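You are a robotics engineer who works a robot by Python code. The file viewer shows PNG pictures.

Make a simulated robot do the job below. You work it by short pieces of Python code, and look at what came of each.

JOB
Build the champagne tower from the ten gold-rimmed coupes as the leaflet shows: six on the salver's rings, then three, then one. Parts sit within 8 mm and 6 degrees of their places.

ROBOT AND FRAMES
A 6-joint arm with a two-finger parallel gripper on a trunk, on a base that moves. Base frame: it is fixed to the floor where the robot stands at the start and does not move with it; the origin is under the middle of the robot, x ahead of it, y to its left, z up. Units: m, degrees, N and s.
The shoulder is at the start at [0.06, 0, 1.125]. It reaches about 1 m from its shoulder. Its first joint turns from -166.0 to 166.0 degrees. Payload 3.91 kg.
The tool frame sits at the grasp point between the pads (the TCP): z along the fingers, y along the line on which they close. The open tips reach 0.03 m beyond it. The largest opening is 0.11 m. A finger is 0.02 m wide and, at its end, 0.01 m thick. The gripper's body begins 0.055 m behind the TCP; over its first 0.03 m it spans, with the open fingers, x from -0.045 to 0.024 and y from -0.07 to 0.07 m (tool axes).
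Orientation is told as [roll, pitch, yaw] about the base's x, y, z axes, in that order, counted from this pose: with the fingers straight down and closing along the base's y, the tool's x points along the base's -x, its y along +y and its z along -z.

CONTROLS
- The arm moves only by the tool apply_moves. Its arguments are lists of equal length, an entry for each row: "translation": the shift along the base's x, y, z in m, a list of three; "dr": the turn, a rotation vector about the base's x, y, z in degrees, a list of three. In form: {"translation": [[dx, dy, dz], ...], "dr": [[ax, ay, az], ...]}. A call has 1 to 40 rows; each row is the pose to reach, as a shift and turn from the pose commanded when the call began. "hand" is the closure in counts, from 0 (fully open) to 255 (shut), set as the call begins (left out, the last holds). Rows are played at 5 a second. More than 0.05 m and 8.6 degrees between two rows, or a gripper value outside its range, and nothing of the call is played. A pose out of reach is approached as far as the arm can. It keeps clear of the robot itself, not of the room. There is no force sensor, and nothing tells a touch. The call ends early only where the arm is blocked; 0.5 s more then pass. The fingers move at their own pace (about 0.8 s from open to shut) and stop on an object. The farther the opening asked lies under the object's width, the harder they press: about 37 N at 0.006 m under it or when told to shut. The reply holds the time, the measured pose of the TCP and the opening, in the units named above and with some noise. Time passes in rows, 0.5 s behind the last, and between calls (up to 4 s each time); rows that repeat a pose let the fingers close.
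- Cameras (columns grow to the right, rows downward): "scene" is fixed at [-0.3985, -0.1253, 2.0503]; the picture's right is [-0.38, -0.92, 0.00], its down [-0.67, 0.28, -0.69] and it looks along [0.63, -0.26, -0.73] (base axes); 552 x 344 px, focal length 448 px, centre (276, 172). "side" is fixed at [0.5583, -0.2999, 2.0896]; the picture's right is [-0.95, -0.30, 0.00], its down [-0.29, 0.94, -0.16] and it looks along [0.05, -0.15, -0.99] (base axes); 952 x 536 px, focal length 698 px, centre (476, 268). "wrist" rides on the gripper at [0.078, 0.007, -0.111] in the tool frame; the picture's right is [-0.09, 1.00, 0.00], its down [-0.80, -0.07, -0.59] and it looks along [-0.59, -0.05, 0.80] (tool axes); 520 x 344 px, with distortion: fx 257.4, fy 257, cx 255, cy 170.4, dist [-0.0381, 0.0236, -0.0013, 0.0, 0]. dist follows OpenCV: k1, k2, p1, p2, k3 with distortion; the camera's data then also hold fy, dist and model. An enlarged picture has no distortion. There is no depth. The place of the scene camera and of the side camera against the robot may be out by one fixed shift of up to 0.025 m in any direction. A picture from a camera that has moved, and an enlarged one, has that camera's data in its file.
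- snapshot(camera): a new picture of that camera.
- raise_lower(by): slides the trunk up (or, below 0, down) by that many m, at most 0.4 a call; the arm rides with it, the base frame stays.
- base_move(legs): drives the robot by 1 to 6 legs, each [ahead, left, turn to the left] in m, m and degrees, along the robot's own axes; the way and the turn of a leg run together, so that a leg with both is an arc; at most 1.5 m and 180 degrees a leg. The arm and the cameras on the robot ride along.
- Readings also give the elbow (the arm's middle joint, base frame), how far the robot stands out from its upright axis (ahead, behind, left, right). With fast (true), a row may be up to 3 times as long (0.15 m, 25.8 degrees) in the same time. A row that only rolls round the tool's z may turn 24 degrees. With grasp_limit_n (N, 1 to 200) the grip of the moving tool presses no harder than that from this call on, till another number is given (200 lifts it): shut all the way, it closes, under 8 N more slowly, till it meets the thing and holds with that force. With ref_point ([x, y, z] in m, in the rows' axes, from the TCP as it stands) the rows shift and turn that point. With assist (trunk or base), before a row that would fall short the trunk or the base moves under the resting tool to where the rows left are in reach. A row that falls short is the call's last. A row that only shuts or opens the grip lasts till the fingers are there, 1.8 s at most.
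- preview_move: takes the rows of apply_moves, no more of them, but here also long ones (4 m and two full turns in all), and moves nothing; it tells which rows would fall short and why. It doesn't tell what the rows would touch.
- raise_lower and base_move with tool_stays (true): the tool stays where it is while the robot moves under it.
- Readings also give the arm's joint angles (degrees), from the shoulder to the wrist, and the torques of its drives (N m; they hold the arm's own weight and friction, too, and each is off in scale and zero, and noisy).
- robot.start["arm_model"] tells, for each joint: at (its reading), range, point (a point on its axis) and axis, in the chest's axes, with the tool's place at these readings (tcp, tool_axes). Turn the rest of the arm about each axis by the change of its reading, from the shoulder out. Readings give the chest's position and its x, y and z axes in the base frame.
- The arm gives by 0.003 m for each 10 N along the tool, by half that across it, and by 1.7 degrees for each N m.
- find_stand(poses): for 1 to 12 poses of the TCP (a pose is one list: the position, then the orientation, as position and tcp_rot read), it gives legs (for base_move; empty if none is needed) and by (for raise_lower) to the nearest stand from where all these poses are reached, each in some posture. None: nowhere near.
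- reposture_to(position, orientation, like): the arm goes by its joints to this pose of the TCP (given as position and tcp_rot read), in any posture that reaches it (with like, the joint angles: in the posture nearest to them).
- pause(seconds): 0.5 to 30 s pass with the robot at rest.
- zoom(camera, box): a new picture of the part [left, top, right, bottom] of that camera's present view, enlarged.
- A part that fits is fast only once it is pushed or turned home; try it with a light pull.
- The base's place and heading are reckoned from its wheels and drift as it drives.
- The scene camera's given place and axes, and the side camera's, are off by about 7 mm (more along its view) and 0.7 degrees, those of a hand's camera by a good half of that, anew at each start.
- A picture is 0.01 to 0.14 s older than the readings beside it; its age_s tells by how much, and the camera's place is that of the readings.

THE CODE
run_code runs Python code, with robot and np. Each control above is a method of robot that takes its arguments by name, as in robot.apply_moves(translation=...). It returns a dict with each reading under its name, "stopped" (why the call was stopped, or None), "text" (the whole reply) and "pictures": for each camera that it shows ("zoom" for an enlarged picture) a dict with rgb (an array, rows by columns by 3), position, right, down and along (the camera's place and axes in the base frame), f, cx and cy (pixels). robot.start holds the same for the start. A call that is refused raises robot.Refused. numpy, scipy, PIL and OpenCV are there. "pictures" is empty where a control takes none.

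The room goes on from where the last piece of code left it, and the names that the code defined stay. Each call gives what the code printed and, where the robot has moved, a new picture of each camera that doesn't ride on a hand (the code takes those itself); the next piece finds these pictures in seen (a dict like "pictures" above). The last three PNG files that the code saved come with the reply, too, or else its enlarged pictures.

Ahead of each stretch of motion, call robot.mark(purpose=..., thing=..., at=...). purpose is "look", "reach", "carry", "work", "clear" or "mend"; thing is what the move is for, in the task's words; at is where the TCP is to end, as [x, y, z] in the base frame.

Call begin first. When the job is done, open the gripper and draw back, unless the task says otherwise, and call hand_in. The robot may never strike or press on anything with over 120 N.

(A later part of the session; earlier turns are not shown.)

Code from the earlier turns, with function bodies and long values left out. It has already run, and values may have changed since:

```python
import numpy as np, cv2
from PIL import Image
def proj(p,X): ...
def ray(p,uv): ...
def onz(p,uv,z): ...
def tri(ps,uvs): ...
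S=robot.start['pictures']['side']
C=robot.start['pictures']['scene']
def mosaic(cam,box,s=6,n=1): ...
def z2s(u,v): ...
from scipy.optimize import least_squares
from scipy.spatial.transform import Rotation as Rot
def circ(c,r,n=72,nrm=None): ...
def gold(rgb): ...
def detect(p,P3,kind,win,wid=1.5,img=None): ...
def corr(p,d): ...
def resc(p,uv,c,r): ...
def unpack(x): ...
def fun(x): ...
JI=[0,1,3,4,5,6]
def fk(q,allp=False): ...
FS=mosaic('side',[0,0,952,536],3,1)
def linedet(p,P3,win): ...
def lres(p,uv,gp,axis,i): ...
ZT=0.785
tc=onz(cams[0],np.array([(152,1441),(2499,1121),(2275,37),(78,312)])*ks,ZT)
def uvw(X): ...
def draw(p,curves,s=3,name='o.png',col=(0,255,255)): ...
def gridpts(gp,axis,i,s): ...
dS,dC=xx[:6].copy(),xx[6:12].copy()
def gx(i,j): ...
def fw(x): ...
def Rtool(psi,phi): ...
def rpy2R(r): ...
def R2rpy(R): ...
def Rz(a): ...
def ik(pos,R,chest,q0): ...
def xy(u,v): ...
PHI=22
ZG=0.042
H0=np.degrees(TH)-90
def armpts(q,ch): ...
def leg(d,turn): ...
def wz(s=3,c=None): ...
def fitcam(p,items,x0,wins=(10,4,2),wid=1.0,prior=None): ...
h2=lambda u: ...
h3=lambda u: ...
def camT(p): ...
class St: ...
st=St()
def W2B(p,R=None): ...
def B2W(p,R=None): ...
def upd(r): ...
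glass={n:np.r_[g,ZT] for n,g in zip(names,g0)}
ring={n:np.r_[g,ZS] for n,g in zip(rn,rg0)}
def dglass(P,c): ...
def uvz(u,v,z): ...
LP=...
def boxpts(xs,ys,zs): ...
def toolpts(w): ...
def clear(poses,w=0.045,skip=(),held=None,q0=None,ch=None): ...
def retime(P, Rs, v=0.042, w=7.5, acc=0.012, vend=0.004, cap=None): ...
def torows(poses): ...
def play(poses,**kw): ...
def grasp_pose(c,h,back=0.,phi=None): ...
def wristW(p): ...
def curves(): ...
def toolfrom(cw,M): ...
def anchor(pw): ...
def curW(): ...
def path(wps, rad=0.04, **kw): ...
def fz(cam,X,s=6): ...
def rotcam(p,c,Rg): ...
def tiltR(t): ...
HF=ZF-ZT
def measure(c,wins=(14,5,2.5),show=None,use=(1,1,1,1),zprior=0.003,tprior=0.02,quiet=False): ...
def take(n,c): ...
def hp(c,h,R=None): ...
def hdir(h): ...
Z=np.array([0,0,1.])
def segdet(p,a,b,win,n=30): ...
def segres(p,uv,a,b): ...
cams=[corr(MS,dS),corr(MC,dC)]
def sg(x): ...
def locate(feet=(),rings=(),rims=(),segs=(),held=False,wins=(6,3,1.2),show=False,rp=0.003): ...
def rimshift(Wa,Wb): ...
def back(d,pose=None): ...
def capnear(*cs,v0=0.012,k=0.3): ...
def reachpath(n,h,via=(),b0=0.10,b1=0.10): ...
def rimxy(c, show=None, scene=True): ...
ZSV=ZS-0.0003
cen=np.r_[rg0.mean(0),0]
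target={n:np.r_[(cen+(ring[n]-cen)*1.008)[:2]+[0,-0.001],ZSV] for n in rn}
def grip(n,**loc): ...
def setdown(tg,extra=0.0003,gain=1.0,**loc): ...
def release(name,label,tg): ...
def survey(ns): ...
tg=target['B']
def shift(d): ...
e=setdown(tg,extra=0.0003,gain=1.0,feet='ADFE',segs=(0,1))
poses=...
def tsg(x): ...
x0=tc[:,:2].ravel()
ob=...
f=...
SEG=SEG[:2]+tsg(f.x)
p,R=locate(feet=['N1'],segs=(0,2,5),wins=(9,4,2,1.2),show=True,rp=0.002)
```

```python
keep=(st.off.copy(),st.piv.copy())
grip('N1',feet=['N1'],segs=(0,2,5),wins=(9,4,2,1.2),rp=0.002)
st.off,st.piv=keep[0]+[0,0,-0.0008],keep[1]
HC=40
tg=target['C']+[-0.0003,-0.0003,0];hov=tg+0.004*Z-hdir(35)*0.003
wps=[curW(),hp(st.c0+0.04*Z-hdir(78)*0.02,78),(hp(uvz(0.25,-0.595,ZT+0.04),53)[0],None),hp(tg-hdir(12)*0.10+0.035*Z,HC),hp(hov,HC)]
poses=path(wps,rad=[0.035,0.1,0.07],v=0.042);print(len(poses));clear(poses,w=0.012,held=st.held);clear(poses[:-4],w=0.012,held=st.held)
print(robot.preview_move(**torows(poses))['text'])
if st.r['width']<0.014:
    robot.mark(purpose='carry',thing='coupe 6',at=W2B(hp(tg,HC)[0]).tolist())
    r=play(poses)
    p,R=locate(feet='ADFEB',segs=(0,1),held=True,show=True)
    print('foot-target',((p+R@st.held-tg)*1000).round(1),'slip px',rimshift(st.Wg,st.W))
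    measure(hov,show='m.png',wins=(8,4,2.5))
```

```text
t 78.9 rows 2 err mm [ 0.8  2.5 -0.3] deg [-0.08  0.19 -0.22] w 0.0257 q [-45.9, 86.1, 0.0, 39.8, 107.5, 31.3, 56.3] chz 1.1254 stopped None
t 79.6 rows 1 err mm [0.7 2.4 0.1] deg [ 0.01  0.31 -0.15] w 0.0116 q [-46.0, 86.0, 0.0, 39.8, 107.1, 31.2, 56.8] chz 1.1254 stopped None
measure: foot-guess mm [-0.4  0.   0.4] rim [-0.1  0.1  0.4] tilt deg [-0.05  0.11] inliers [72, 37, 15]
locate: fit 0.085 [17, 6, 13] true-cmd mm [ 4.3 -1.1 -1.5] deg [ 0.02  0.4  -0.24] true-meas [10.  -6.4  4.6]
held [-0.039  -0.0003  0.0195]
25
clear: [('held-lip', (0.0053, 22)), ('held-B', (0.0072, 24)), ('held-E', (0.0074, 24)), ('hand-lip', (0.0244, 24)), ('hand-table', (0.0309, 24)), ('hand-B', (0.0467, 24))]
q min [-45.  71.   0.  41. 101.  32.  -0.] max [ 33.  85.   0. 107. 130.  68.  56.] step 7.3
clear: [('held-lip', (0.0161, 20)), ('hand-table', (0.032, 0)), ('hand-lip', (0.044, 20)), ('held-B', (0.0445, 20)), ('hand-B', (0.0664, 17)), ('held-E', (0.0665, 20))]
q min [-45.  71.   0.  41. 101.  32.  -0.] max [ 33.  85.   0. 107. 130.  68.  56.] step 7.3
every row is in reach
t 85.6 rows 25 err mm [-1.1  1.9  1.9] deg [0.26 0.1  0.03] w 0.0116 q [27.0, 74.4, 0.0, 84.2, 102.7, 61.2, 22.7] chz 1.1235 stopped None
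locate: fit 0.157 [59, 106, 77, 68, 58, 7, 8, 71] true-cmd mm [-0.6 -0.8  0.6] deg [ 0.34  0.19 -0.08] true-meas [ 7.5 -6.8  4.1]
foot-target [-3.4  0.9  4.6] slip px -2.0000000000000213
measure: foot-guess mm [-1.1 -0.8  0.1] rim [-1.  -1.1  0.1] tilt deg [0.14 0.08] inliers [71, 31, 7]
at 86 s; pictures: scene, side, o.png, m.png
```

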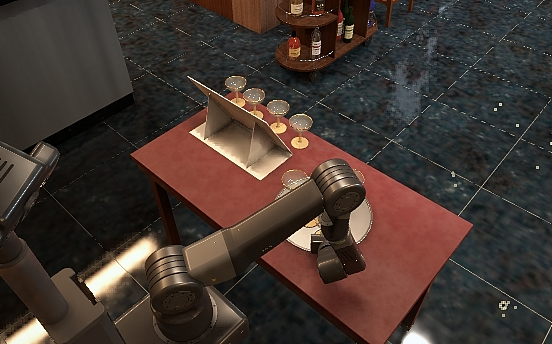

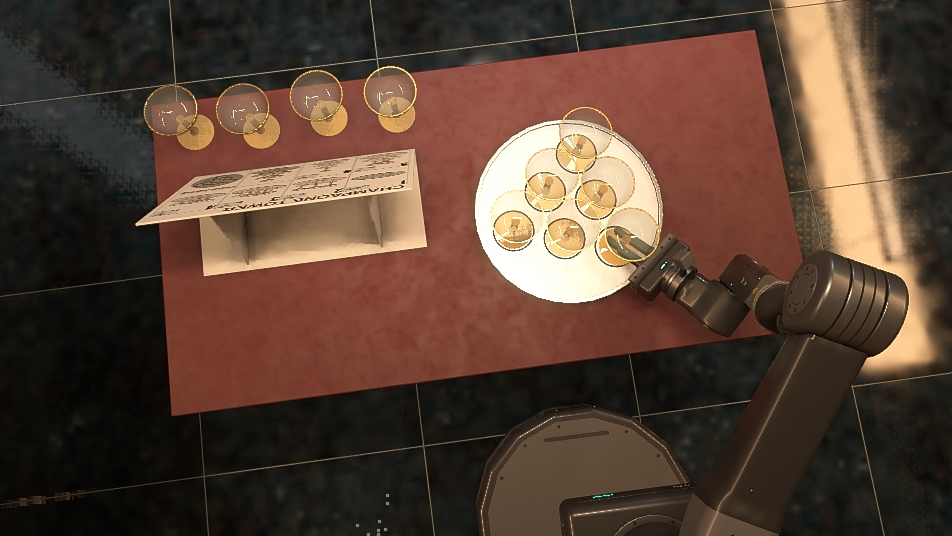

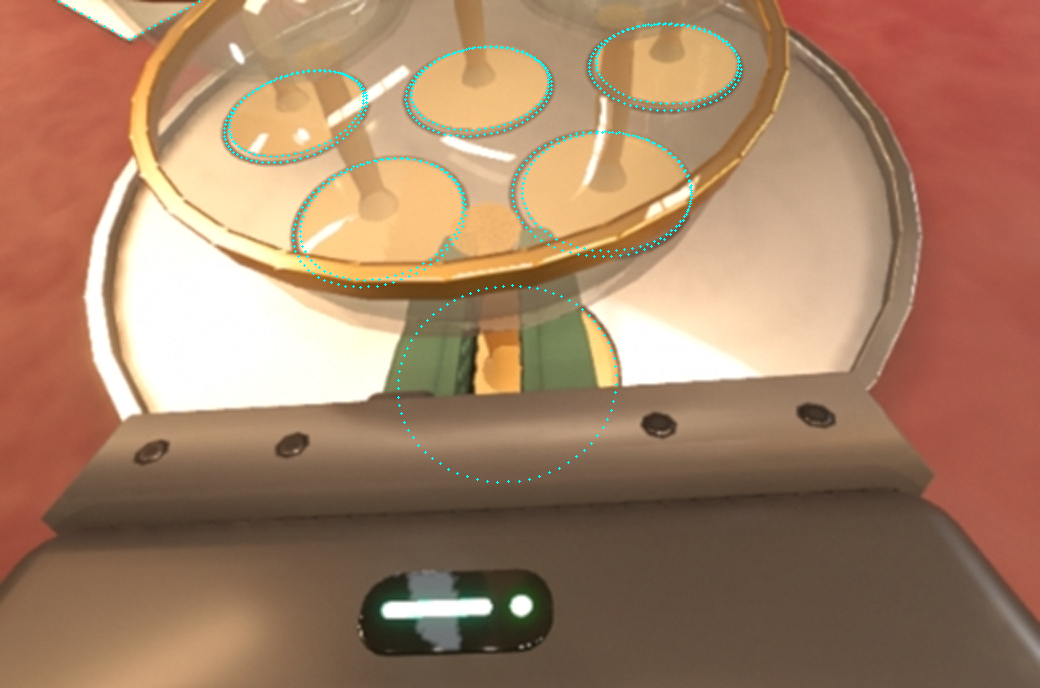

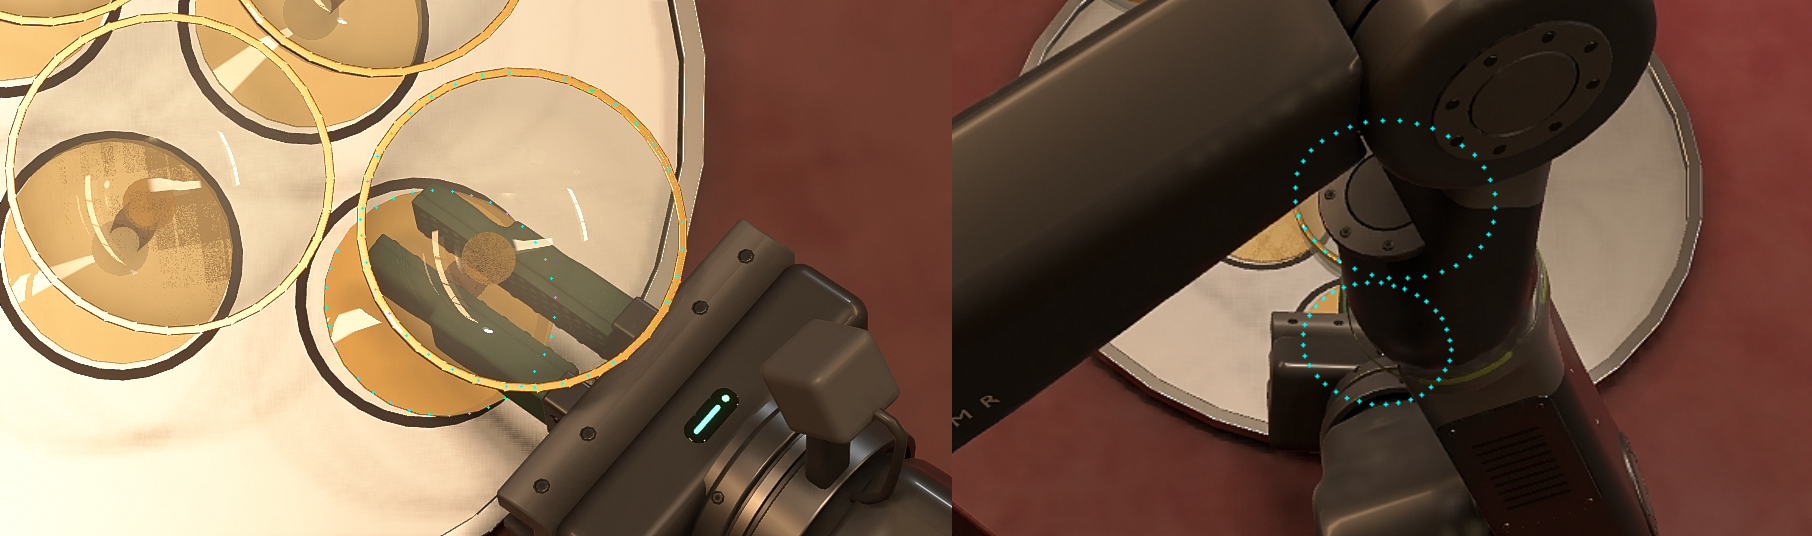

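```python
e=setdown(tg,extra=0.0003,gain=1.0,feet='ADFEB',segs=(0,1))
if abs(e[2])<0.0015 and np.linalg.norm(e[:2])<0.002:
    release('C','coupe 6',tg)
survey('ADFEB')
Image.fromarray(fz('side',np.r_[cen[:2],ZT+0.08],3.5)['rgb']).save('m.png')
# planning for the far stand (no motion)
ZT2=ZSV+0.1155
t2={'TC':'BCE','TF':'DEF','TA':'ABD'}
for k,v in t2.items():target[k]=np.r_[np.mean([ring[n][:2] for n in v],0)+[0,-0.001],ZT2]
target['TOP']=np.r_[cen[:2]+[0,-0.001],ZT2+0.1155]
for bu,bv in((0.27,-1.55),(0.36,-1.55)):
  ch=(np.r_[xy(bu,bv),1.13],Rz(H0+180));print(bu,bv)
  for n,c,h in [('F4',glass['F4'],5),('F3',glass['F3'],0),('F2',glass['F2'],-5),('F1',glass['F1'],-10),('TC',target['TC'],44),('TF',target['TF'],44),('TA',target['TA'],44),('TOP',target['TOP'],44)]:
    for b in(0,0.11):
        p,R=grasp_pose(c,180+h,b);q,e=ik(p,R,ch,[0,70,0,80,100,55,30])
        print(n,b,q[JI].round(),round(e,4),[np.r_[uvw(a),a[2]].round(2).tolist() for a in armpts(q,ch)[1:5:2]])
```

```text
t 86.3 rows 3 err mm [-0.3  1.7  2.4] deg [ 0.22  0.12 -0.06] w 0.0116 q [26.5, 75.1, 0.0, 83.7, 103.3, 61.2, 22.4] chz 1.1235 stopped None
locate: fit 0.167 [58, 109, 77, 69, 69, 6, 7, 70] true-cmd mm [-0.1 -1.   1.1] deg [ 0.34  0.18 -0.07] true-meas [ 7.3 -6.7  4.1]
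foot-target [ 0.6 -0.1  0.2] slip px -2.0 tq [-0.62, -27.47, 0.39, 0.43, 0.63, 0.92, 0.05]
t 87.1 rows 1 err mm [0.1 1.6 1.9] deg [0.26 0.1  0.03] w 0.0454 q [26.5, 75.2, 0.0, 83.6, 103.3, 61.1, 22.4] chz 1.1234 stopped None
released: shift px -2.0 off target mm [ 0.7 -0.1  0. ]
A off ring [ 0.7 -1.1] moved [-0. -0.]
D off ring [ 0.3 -1.3] moved [-0. -0.]
F off ring [ 0.4 -1.6] moved [ 0. -0.]
E off ring [-1.3 -1.8] moved [-0. -0.]
B off ring [-0.3 -1.4] moved [-0.  -0.1]
0.27 -1.55
F4 0 [ 45.  78.  99. 129.  66.   3.] 0.0 [[0.56, -1.2, 1.27], [0.54, -1.22, 0.91]]
F4 0.11 [ 59.  74. 110. 117.  70.  -4.] 0.0 [[0.61, -1.29, 1.3], [0.55, -1.32, 0.94]]
F3 0 [ 56.  76.  87. 117.  59.  16.] 0.0 [[0.6, -1.26, 1.28], [0.65, -1.23, 0.92]]
F3 0.11 [ 68.  70.  98. 107.  64.  12.] 0.0 [[0.63, -1.34, 1.32], [0.65, -1.33, 0.96]]
F2 0 [ 61.  78.  70. 107.  54.  33.] 0.0 [[0.63, -1.29, 1.27], [0.76, -1.22, 0.94]]
F2 0.11 [ 71.  71.  82. 101.  59.  29.] 0.0 [[0.64, -1.36, 1.32], [0.75, -1.32, 0.98]]
F1 0 [66. 82. 52. 97. 51. 50.] 0.0 [[0.65, -1.32, 1.24], [0.86, -1.23, 0.95]]
F1 0.11 [75. 74. 66. 94. 57. 44.] 0.0 [[0.66, -1.38, 1.3], [0.84, -1.33, 0.99]]
TC 0 [ -1.  68.  60. 101.  40.  56.] 0.0 [[0.27, -1.11, 1.34], [0.26, -0.86, 1.08]]
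TC 0.11 [  7.  58.  75. 100.  47.  50.] 0.0 [[0.31, -1.15, 1.4], [0.34, -0.93, 1.11]]
TF 0 [  3.  62.  79. 110.  46.  40.] 0.0 [[0.29, -1.14, 1.38], [0.3, -0.95, 1.07]]
TF 0.11 [ 12.  53.  91. 105.  53.  37.] 0.0 [[0.34, -1.18, 1.43], [0.37, -1.02, 1.1]]
TA 0 [ 8. 66. 65. 97. 48. 54.] 0.0 [[0.32, -1.12, 1.35], [0.36, -0.89, 1.08]]
TA 0.11 [17. 58. 77. 93. 54. 50.] 0.0 [[0.37, -1.17, 1.4], [0.43, -0.96, 1.11]]
TOP 0 [ 2. 52. 70. 92. 42. 65.] 0.0 [[0.28, -1.18, 1.43], [0.29, -0.91, 1.2]]
TOP 0.11 [11. 43. 82. 89. 49. 63.] 0.0 [[0.32, -1.24, 1.48], [0.37, -0.98, 1.24]]
0.36 -1.55
F4 0 [ 34.  80. 107. 143.  74.  -5.] 0.0 [[0.59, -1.15, 1.25], [0.54, -1.22, 0.9]]
F4 0.11 [ 49.  80. 120. 131.  80. -16.] 0.0 [[0.67, -1.22, 1.25], [0.54, -1.33, 0.93]]
F3 0 [ 49.  77.  98. 129.  65.   4.] 0.0 [[0.67, -1.22, 1.27], [0.65, -1.24, 0.91]]
F3 0.11 [ 63.  73. 110. 118.  69.  -3.] 0.0 [[0.71, -1.31, 1.3], [0.65, -1.34, 0.94]]
F2 0 [ 57.  76.  84. 119.  57.  19.] 0.0 [[0.7, -1.27, 1.28], [0.76, -1.23, 0.93]]
F2 0.11 [ 68.  70.  96. 111.  62.  15.] 0.0 [[0.72, -1.35, 1.32], [0.76, -1.33, 0.96]]
F1 0 [ 63.  78.  68. 109.  52.  34.] 0.0 [[0.73, -1.31, 1.27], [0.87, -1.24, 0.94]]
F1 0.11 [ 73.  71.  81. 103.  58.  30.] 0.0 [[0.73, -1.38, 1.32], [0.85, -1.34, 0.98]]
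TC 0 [ -9.  69.  58. 106.  34.  56.] 0.0 [[0.3, -1.11, 1.33], [0.26, -0.86, 1.08]]
TC 0.11 [ -2.  58.  76. 109.  41.  47.] 0.0 [[0.35, -1.15, 1.4], [0.34, -0.93, 1.11]]
TF 0 [ -6.  63.  78. 120.  41.  36.] 0.0 [[0.32, -1.13, 1.37], [0.3, -0.95, 1.06]]
TF 0.11 [  2.  53.  93. 116.  48.  32.] 0.0 [[0.37, -1.18, 1.43], [0.38, -1.02, 1.1]]
TA 0 [  0.  66.  66. 104.  42.  51.] 0.0 [[0.36, -1.12, 1.35], [0.36, -0.88, 1.07]]
TA 0.11 [  8.  57.  80. 102.  49.  46.] 0.0 [[0.41, -1.16, 1.41], [0.44, -0.96, 1.11]]
TOP 0 [-6. 53. 69. 97. 35. 65.] 0.0 [[0.33, -1.18, 1.43], [0.29, -0.9, 1.2]]
TOP 0.11 [ 1. 42. 83. 96. 41. 61.] 0.0 [[0.36, -1.24, 1.48], [0.37, -0.98, 1.24]]
at 87 s; pictures: scene, side, m.png
```

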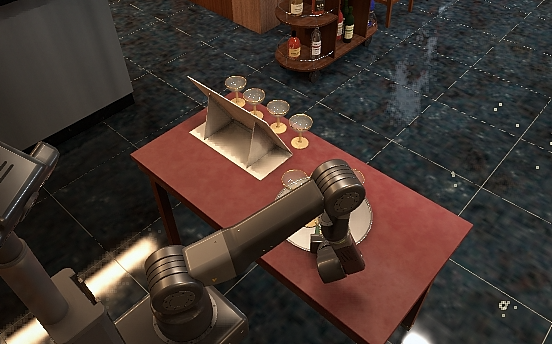

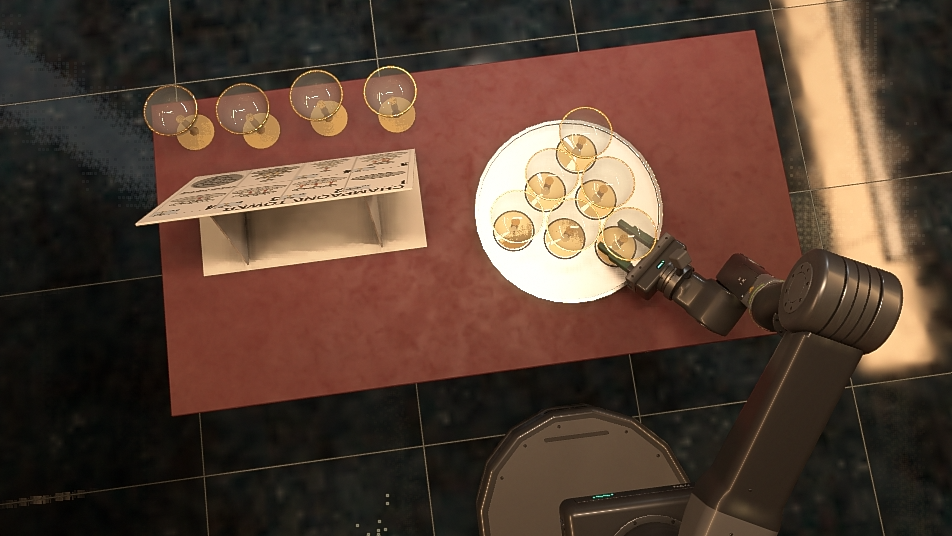

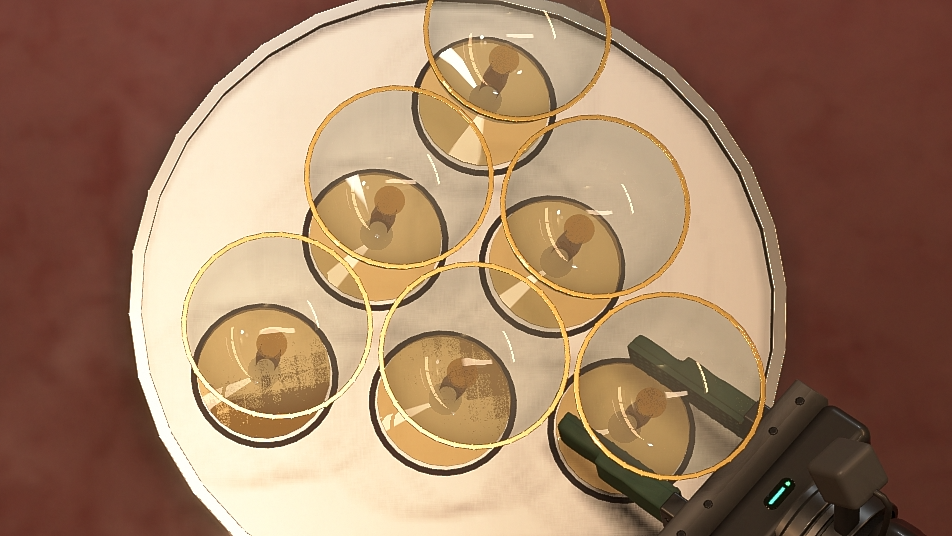

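```python
bW=B2W(st.ch[0]);print(uvw(bW),st.r['robot x, y, heading'],np.degrees(np.arctan2(st.ch[1][1,0],st.ch[1][0,0])))
bu,bv=uvw(bW)
trav=(uvz(bu-0.205,bv-0.375,0.945),Rtool(H0+5,PHI))
poses=path([curW(),back(0.13),trav],rad=0.06);print(len(poses));clear(poses)
pv=robot.preview_move(**torows(poses))['text'];print(pv)
if pv.startswith('every'):
    robot.mark(purpose='clear',thing='coupe 6',at=W2B(trav[0]).tolist())
    r=play(poses);print(r['text'])
    survey('ADFEBC')
    p,R=locate(feet='CEF',segs=(2,3),show=True)
```

```text
[ 0.13379882 -0.11941989] [0.1633, -0.04, -65.4] -65.30329576881033
13
clear: [('hand-C', (0.0139, 0)), ('hand-lip', (0.0273, 0)), ('hand-table', (0.0296, 0)), ('hand-B', (0.0445, 0)), ('hand-E', (0.0472, 0)), ('arm-table', (0.0776, 0))]
q min [28. 60.  0. 84. 89. 62.  3.] max [ 64.  75.   0. 117. 109.  67.  22.] step 5.3
every row is in reach
t 90.3 rows 13 err mm [-0.6  2.5  0.1] deg [ 0.16 -0.08  0.04] w 0.0454 q [64.5, 60.0, 0.0, 117.4, 109.0, 67.0, 2.7] chz 1.1244 stopped None
time_s: 90.3
position: [0.139, -0.4707, 0.9397]
tcp_rot: [-0.4, 67.9, 119.8]
width: 0.0454
joint angles: [64.5, 60.0, 0.0, 117.4, 109.0, 67.0, 2.7]
joint torques: [-0.43, -20.67, 0.55, 2.35, -0.02, 1.18, 0.01]
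elbow: [-0.0308, -0.3677, 1.3831]
joints allow a turn about the tool's z of: [170.0, -170.0]
trunk travel left (down, up): [-0.54, 0.0]
robot x, y, heading: [0.1633, -0.04, -65.4]
stands out: [0.412, 0.28, 0.28, 0.396]
chest position: [0.163, -0.0451, 1.1244]
chest axes: [[0.4178, -0.9085, -0.0003], [0.9085, 0.4178, 0.0015], [-0.0012, -0.0009, 1.0]]
A off ring [ 0.7 -1.1] moved [0. 0.]
D off ring [ 0.3 -1.3] moved [0. 0.]
F off ring [ 0.4 -1.6] moved [-0.  0.]
E off ring [-1.3 -1.8] moved [0. 0.]
B off ring [-0.3 -1.3] moved [0. 0.]
C off ring [-0.4 -1.1] moved [-0. -0.]
locate: fit 0.151 [78, 83, 87, 18] true-cmd mm [ 2.  -0.8 -0.2] deg [-0.06  0.36 -0.07] true-meas [ 9.3 -7.7  5.1]
at 90 s; pictures: scene, side, o.png
```

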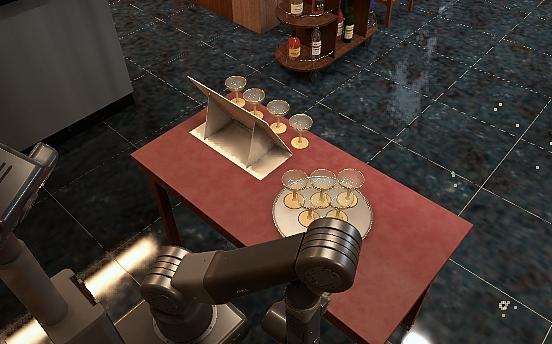

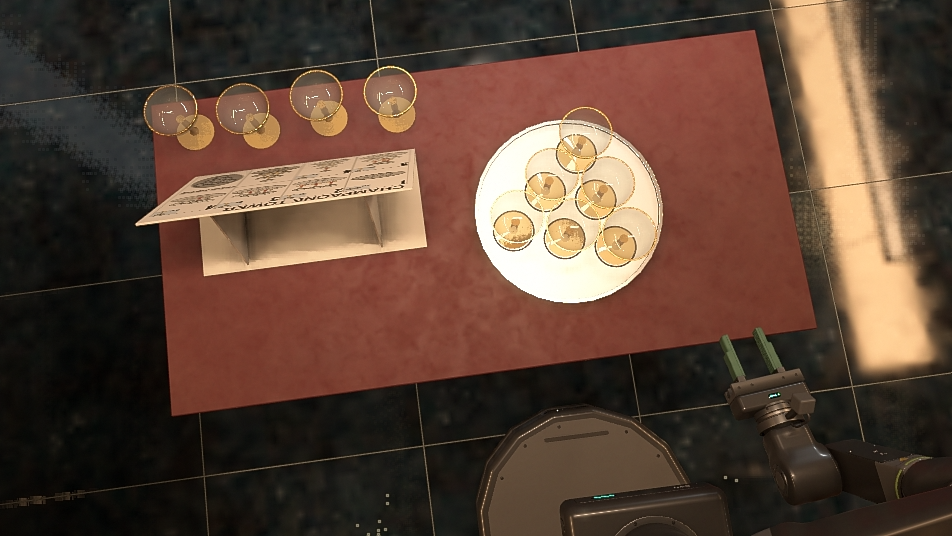

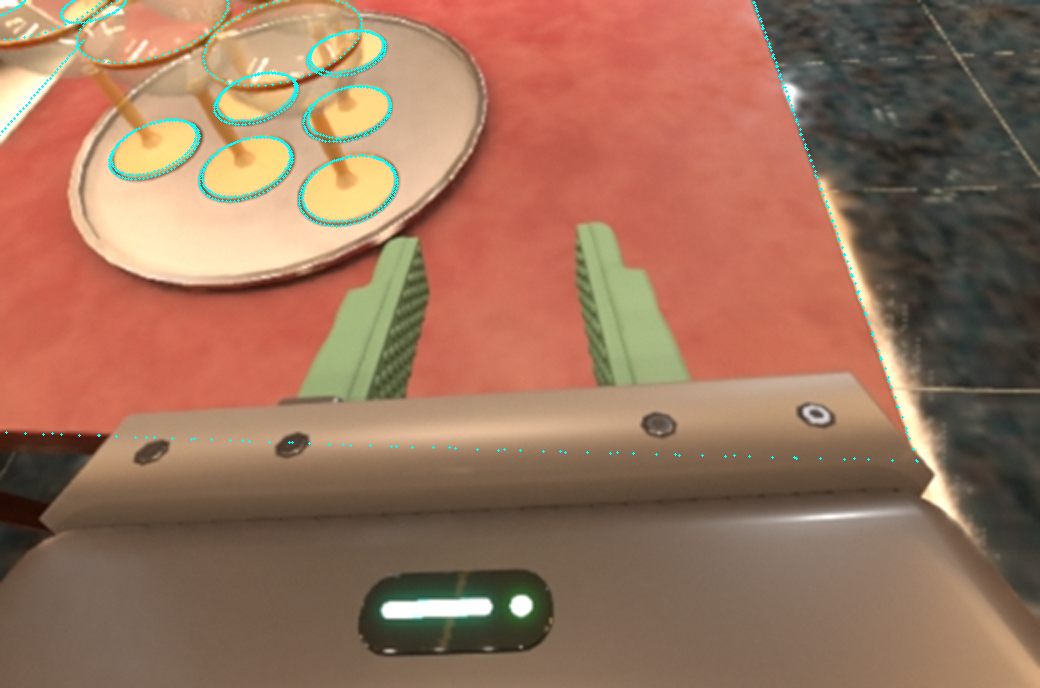

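```python
hd=np.degrees(np.arctan2(st.ch[1][1,0],st.ch[1][0,0]))+0.1
d=Rz(-hd)[:2,:2]@(xy(-0.273,-0.094)-bW[:2])
legs=[leg(d,H0-hd),[0,-0.42*np.pi/2,90],[0,-0.6,0],[0,-0.42*np.pi/2,90],[-0.006,-0.513,0]];print(legs)
relcmd=(st.ch[1].T@(st.cmd[0]-st.ch[0]),st.ch[1].T@st.cmd[1])
robot.mark(purpose='reach',thing='coupe 7',at=W2B(uvz(0.445,-1.165,0.945)).tolist())
r=robot.base_move(legs=legs);print(r['text']);upd(r)
st.cmd=(st.ch[0]+st.ch[1]@relcmd[0],st.ch[1]@relcmd[1]);print(st.meas[0]-st.cmd[0],uvw(B2W(st.ch[0])))
W3=robot.snapshot(camera='wrist')['pictures']['wrist']
draw(corr(W3,wristW(W3)),curves()+[np.linspace(*s,40) for s in SEG[:2]],s=2)
```

```text
[[-0.023879464822005696, -0.4068931302809612, 0.43388881325765283], [0, -0.6597344572538565, 90], [0, -0.6, 0], [0, -0.6597344572538565, 90], [-0.006, -0.513, 0]]
time_s: 97.0
position: [-0.1872, -0.5988, 0.9406]
tcp_rot: [-0.4, 67.9, 119.9]
width: 0.0454
joint angles: [64.5, 60.0, 0.0, 117.3, 109.0, 67.0, 2.8]
joint torques: [-0.18, -21.27, 0.38, 2.58, 0.03, 1.17, 0.01]
elbow: [-0.3587, -0.4937, 1.3802]
trunk travel left (down, up): [-0.54, 0.0]
robot x, y, heading: [-0.1635, -0.1694, -65.0]
stands out: [0.411, 0.28, 0.28, 0.396]
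chest position: [-0.1641, -0.1704, 1.1256]
chest axes: [[0.4206, -0.9073, -0.0003], [0.9073, 0.4206, 0.0015], [-0.0012, -0.0009, 1.0]]
stopped in leg 1: the robot was blocked (the scanner: something stands in the base's way); the commanded pose is now the measured one
[-0.00095733 -0.00026064 -0.00016733] [-0.21753983 -0.09135589]
at 97 s; pictures: scene, side, o.png
```

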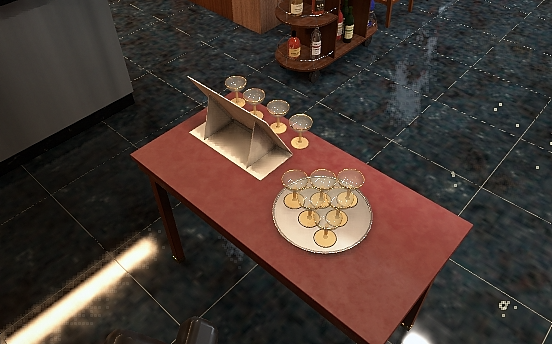

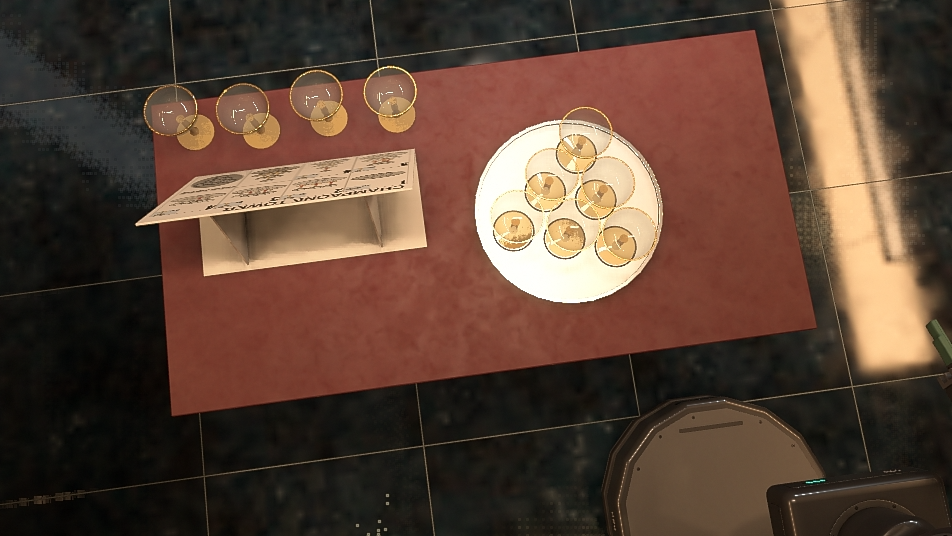

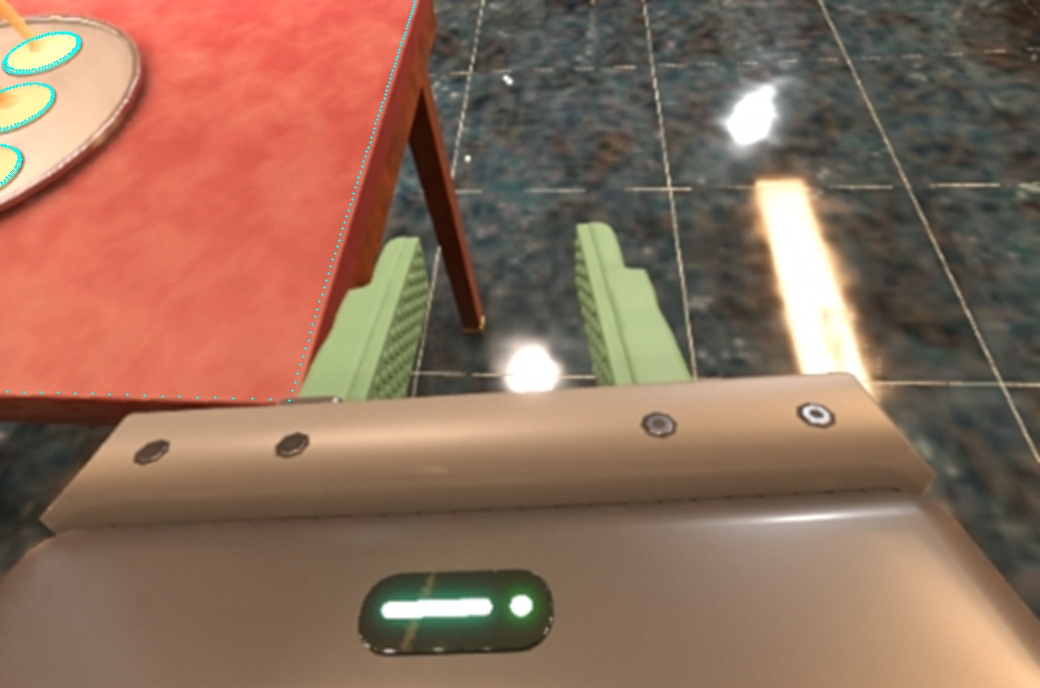

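```python
a=(255*(FS['rgb']/255.)**0.45).astype(np.uint8)
q=corr(FS,dS);im=a.copy()
for z,col in((0,(0,255,255)),(0.3,(255,255,0))):
    for u in proj(q,circ(uvz(-0.218,-0.091,z),0.28)):cv2.circle(im,(int(u[0]),int(u[1])),3,col,-1)
Image.fromarray(im[500:,1500:]).save('a.png')
n=robot.zoom(camera='side',box=[595,335,952,536])['pictures']['zoom']
Image.fromarray((255*(n['rgb']/255.)**0.45).astype(np.uint8)).save('b.png')
Image.fromarray(cv2.resize((255*(W3['rgb']/255.)**0.7).astype(np.uint8),None,fx=2,fy=2)).save('c.png')
print(uvw(onz(corr(S,dS),[(830,536),(952,536),(952,400),(952,200)],0)).round(2))
print(uvw(C['position']),uvw(S['position']))
```

```text
[[-0.58  0.07]
 [-0.92  0.12]
 [-1.02 -0.25]
 [-1.16 -0.85]]
[-0.41389361  0.05651922] [ 0.37720186 -0.50927169]
at 97 s; pictures: a.png, b.png, c.png
```

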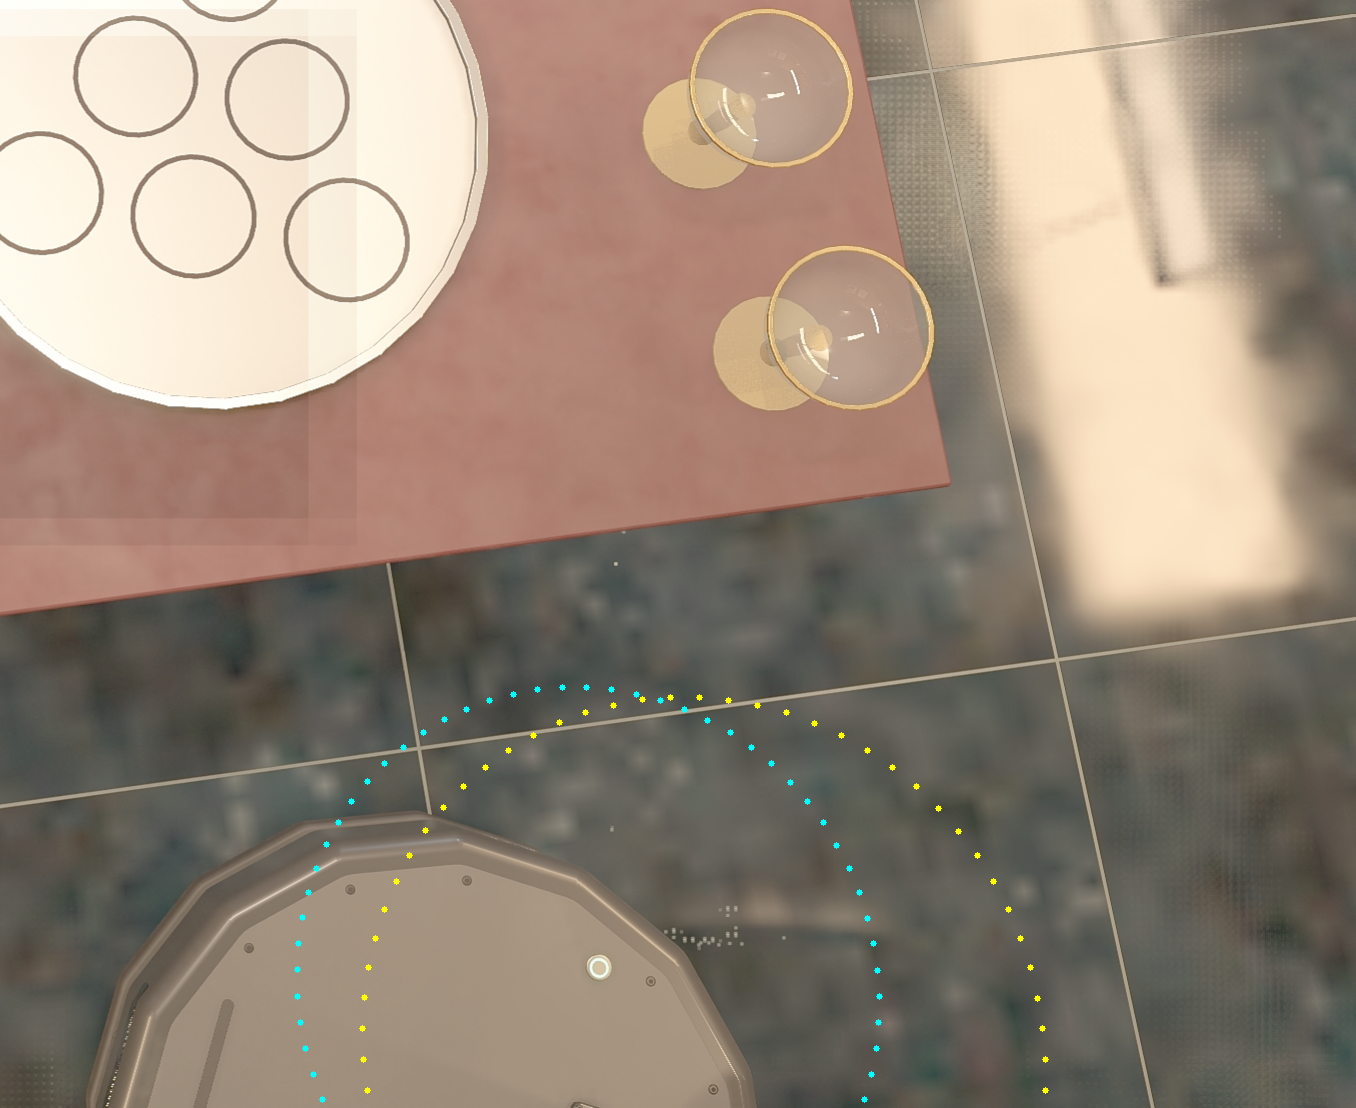

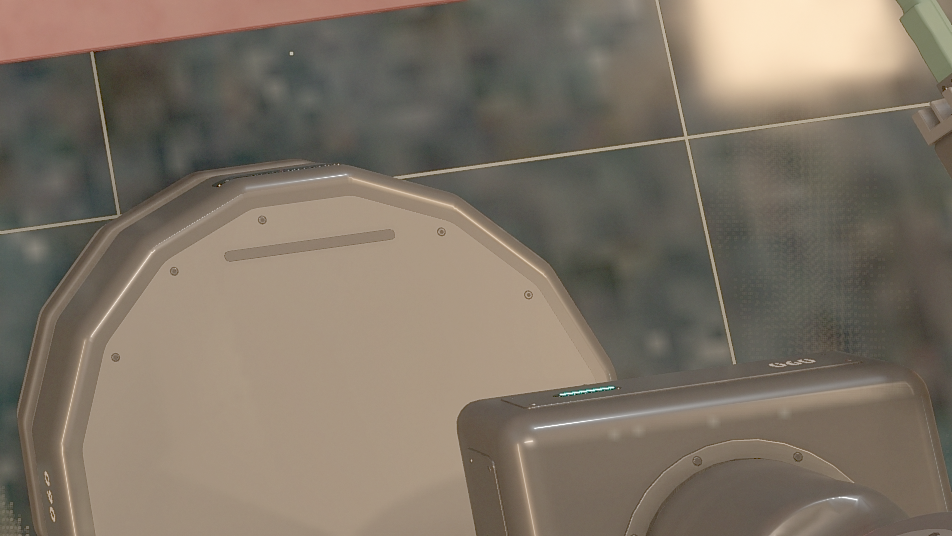

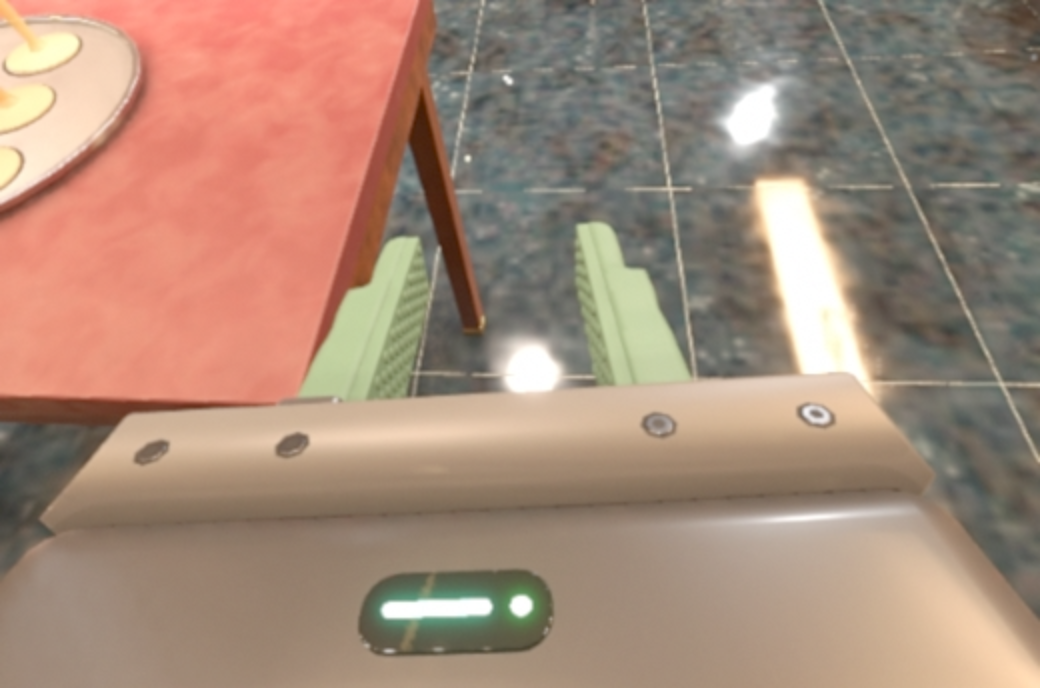

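```python
bW=B2W(st.ch[0]);hd=np.degrees(np.arctan2(st.ch[1][1,0],st.ch[1][0,0]))+0.1
RA=0.435
d=Rz(-hd)[:2,:2]@(xy(0.93,-0.514+RA)-bW[:2])
legs=[leg(d,H0-hd),[0,RA*np.pi/2,-90],[0,0.6,0],[0,RA*np.pi/2,-90],[0,0.69,0]];print(legs)
pos=bW[:2].copy();h=hd;trk=[];hands=[]
for a,l,t in legs:
    for i in range(20):
        pos=pos+Rz(h+t/40)[:2,:2]@np.array([a,l])/20;h+=t/20;trk.append(np.r_[pos,0]);hands.append((np.r_[pos,st.ch[0][2]+0.006]+Rz(h)@relcmd[0],Rz(h)@relcmd[1]))
print('end',uvw(pos),h)
tpn=toolpts(0.045);m={}
for p,R in hands:
    P=p+tpn[:,:3]@R.T
    m['leaf']=min(m.get('leaf',9),(np.linalg.norm(P[:,None]-LP[None],axis=2).min(1)-tpn[:,3]).min())
    for n,c in glass.items():m[n]=min(m.get(n,9),(dglass(P,c)-tpn[:,3]).min())
print({k:round(v,3) for k,v in m.items()})
for cam,dd,nm,s in(('scene',dC,'a.png',2),('side',dS,'b.png',1)):
    p=robot.snapshot(camera=cam)['pictures'][cam];p=corr(p,dd);p['rgb']=(255*(p['rgb']/255.)**0.6).astype(np.uint8)
    draw(p,[circ(c,0.30,40) for c in trk[::5]],s=s,name=nm)
```

```text
[[-0.01495371028115889, 1.1475099008837946, 0.25941605975194193], [0, 0.68329640215578, -90], [0, 0.6, 0], [0, 0.68329640215578, -90], [0, 0.69, 0]]
end [ 0.24       -1.54922365] -244.7694069555527
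{'leaf': np.float64(0.103), 'F1': np.float64(0.056), 'F2': np.float64(0.069), 'F3': np.float64(0.062), 'F4': np.float64(0.072), 'A': np.float64(0.231), 'D': np.float64(0.296), 'F': np.float64(0.324), 'E': np.float64(0.269), 'B': np.float64(0.203), 'C': np.float64(0.174)}
at 97 s; pictures: a.png, b.png
```

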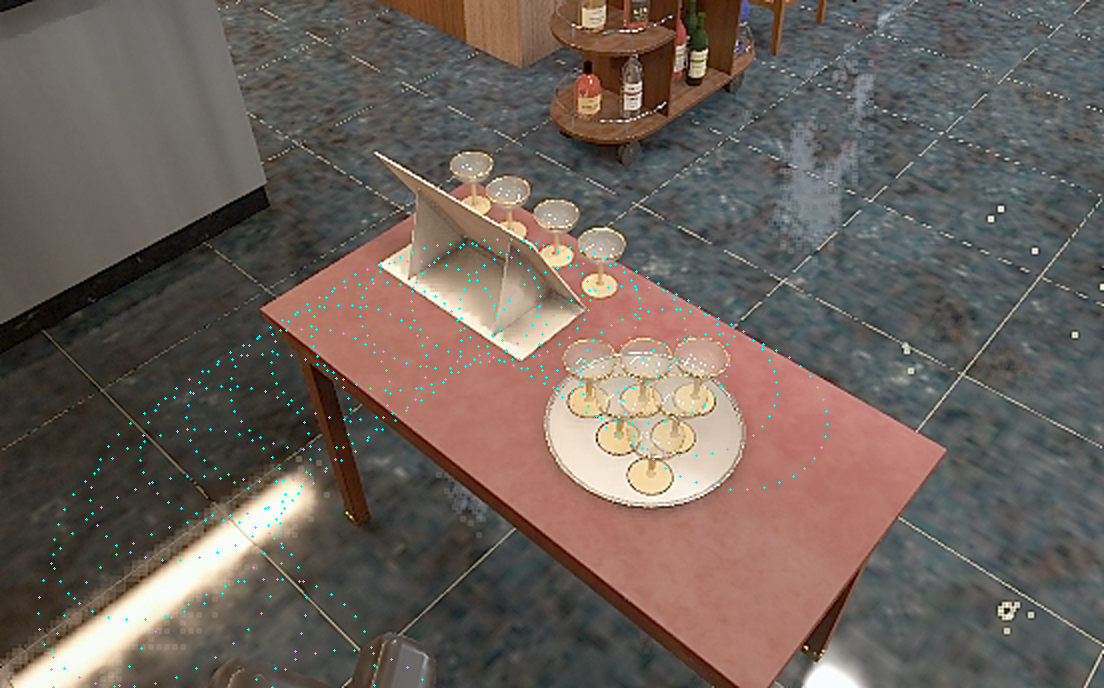

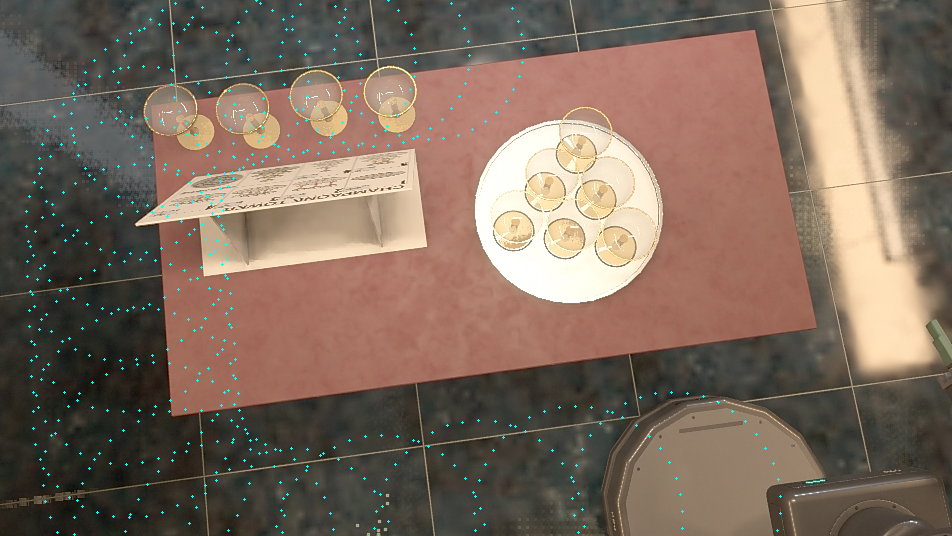

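```python
robot.mark(purpose='reach',thing='coupe 7',at=W2B(uvz(0.445,-1.175,0.945)).tolist())
r=robot.base_move(legs=legs);print(r['text']);upd(r)
st.cmd=st.meas;print(uvw(B2W(st.ch[0])))
W3=robot.snapshot(camera='wrist')['pictures']['wrist']
draw(corr(W3,wristW(W3)),curves()+[np.linspace(*s,40) for s in SEG[:2]],s=2)
```

```text
time_s: 116.9
position: [0.8605, -0.8469, 0.9407]
tcp_rot: [-0.5, 67.9, -61.7]
width: 0.0454
joint angles: [64.5, 60.0, 0.0, 117.3, 108.9, 67.0, 2.8]
joint torques: [-0.11, -21.73, 0.55, 2.64, -0.09, 1.18, 0.1]
elbow: [1.0304, -0.9588, 1.3847]
trunk travel left (down, up): [-0.54, 0.0]
robot x, y, heading: [0.8242, -1.2751, 113.4]
stands out: [0.411, 0.28, 0.28, 0.396]
chest position: [0.8267, -1.2729, 1.1249]
chest axes: [[-0.3958, 0.9183, -0.0003], [-0.9183, -0.3958, 0.0018], [0.0015, 0.001, 1.0]]
cut short: leg 2, 4
[ 0.2112603  -1.51027144]
at 117 s; pictures: scene, side, o.png
```

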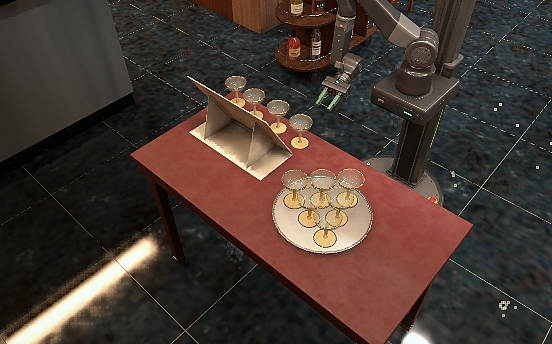

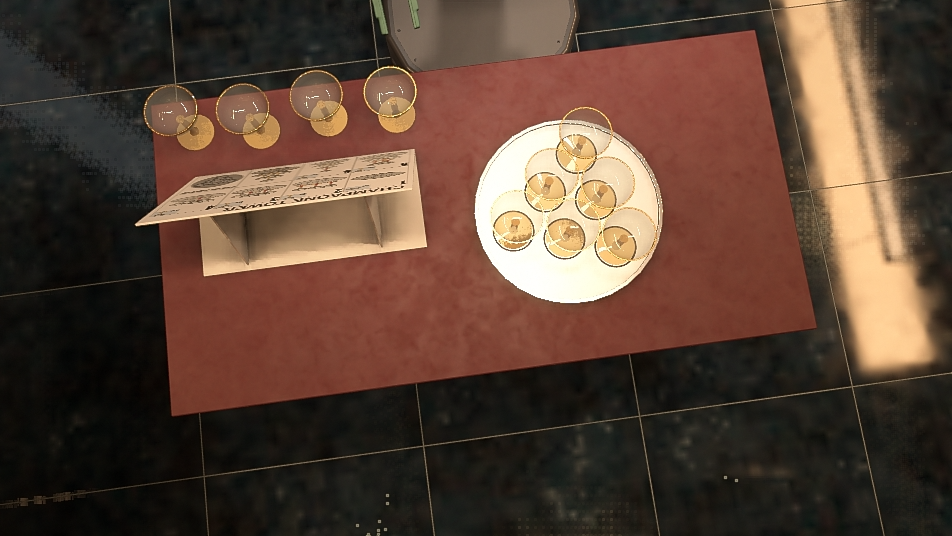

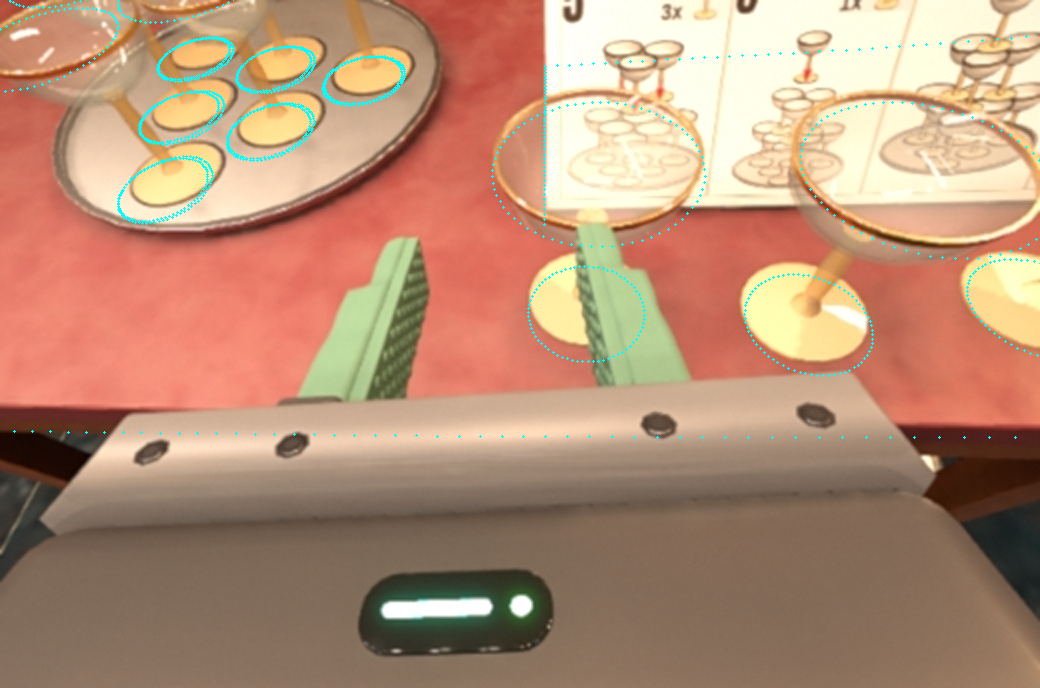

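```python
survey(['F1','F2','F3','F4']+list('ADFEBC'))
p=corr(robot.zoom(camera='side',box=[125,120,445,300])['pictures']['zoom'],dS)
print('leaflet edge shift px',[np.median(np.abs(segres(p,segdet(p,*SEG[k],5),*SEG[k]))).round(2) for k in(0,1)])
obsp={'F4':(584,298),'F3':(804,311),'F':(172,181),'A':(371,73),'D':(275,125),'E':(186,111)}
st.piv=st.cmd[0].copy()
def e(x):
    st.off=np.r_[x[:2],0.005];st.yaw=x[2]*100
    return np.concatenate([proj(corr(W3,wristW(W3)),glass[n]+[0,0,HF])[0]-h2(u) for n,u in obsp.items()])
f=least_squares(e,[0.007,-0.006,0.001],x_scale=0.01);e(f.x);print(st.off,st.yaw,f.fun.round(1))
p,R=locate(feet=['F4','F3','F2']+list('ADFEB'),segs=(4,),show=True)
st.yaw+=np.degrees(Rot.from_matrix(R@curW()[1].T).as_rotvec())[2];anchor(p);print(st.off,st.yaw,uvw(B2W(st.ch[0])))
print('stem-level check',uvw(p),p[2])
```

```text
F1 off ring  moved [-0.3  0.2]
F2 off ring  moved [-0.2  0.1]
F3 off ring  moved [-0.1  0.2]
F4 off ring  moved [-0. -0.]
A off ring [ 0.8 -1.1] moved [ 0.1 -0. ]
D off ring [ 0.3 -1.3] moved [ 0. -0.]
F off ring [ 0.5 -1.6] moved [ 0. -0.]
E off ring [-1.2 -1.8] moved [ 0. -0.]
B off ring [-0.3 -1.4] moved [ 0.1 -0. ]
C off ring [-0.4 -1.1] moved [ 0. -0.]
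leaflet edge shift px [np.float64(0.14), np.float64(0.12)]
[ 0.01083259 -0.01066686  0.005     ] 0.5080037370093249 [ 1.3  1.1  0.8  0.1 -1.1 -1.  -1.7 -0.3 -0.3 -1.4 -0.3 -1.5]
locate: fit 0.116 [60, 99, 59, 116, 116, 83, 95, 90] true-cmd mm [ 2.5 -2.6  0.2] deg [-0.08 -0.08  0.92] true-meas [ 13.3 -13.3   5.2]
[ 0.01333486 -0.01326626  0.00519087] 1.427877195587773 [ 0.22096038 -1.52671232]
stem-level check [ 0.42381414 -1.15058895] 0.945890868458522
at 117 s; pictures: o.png
```

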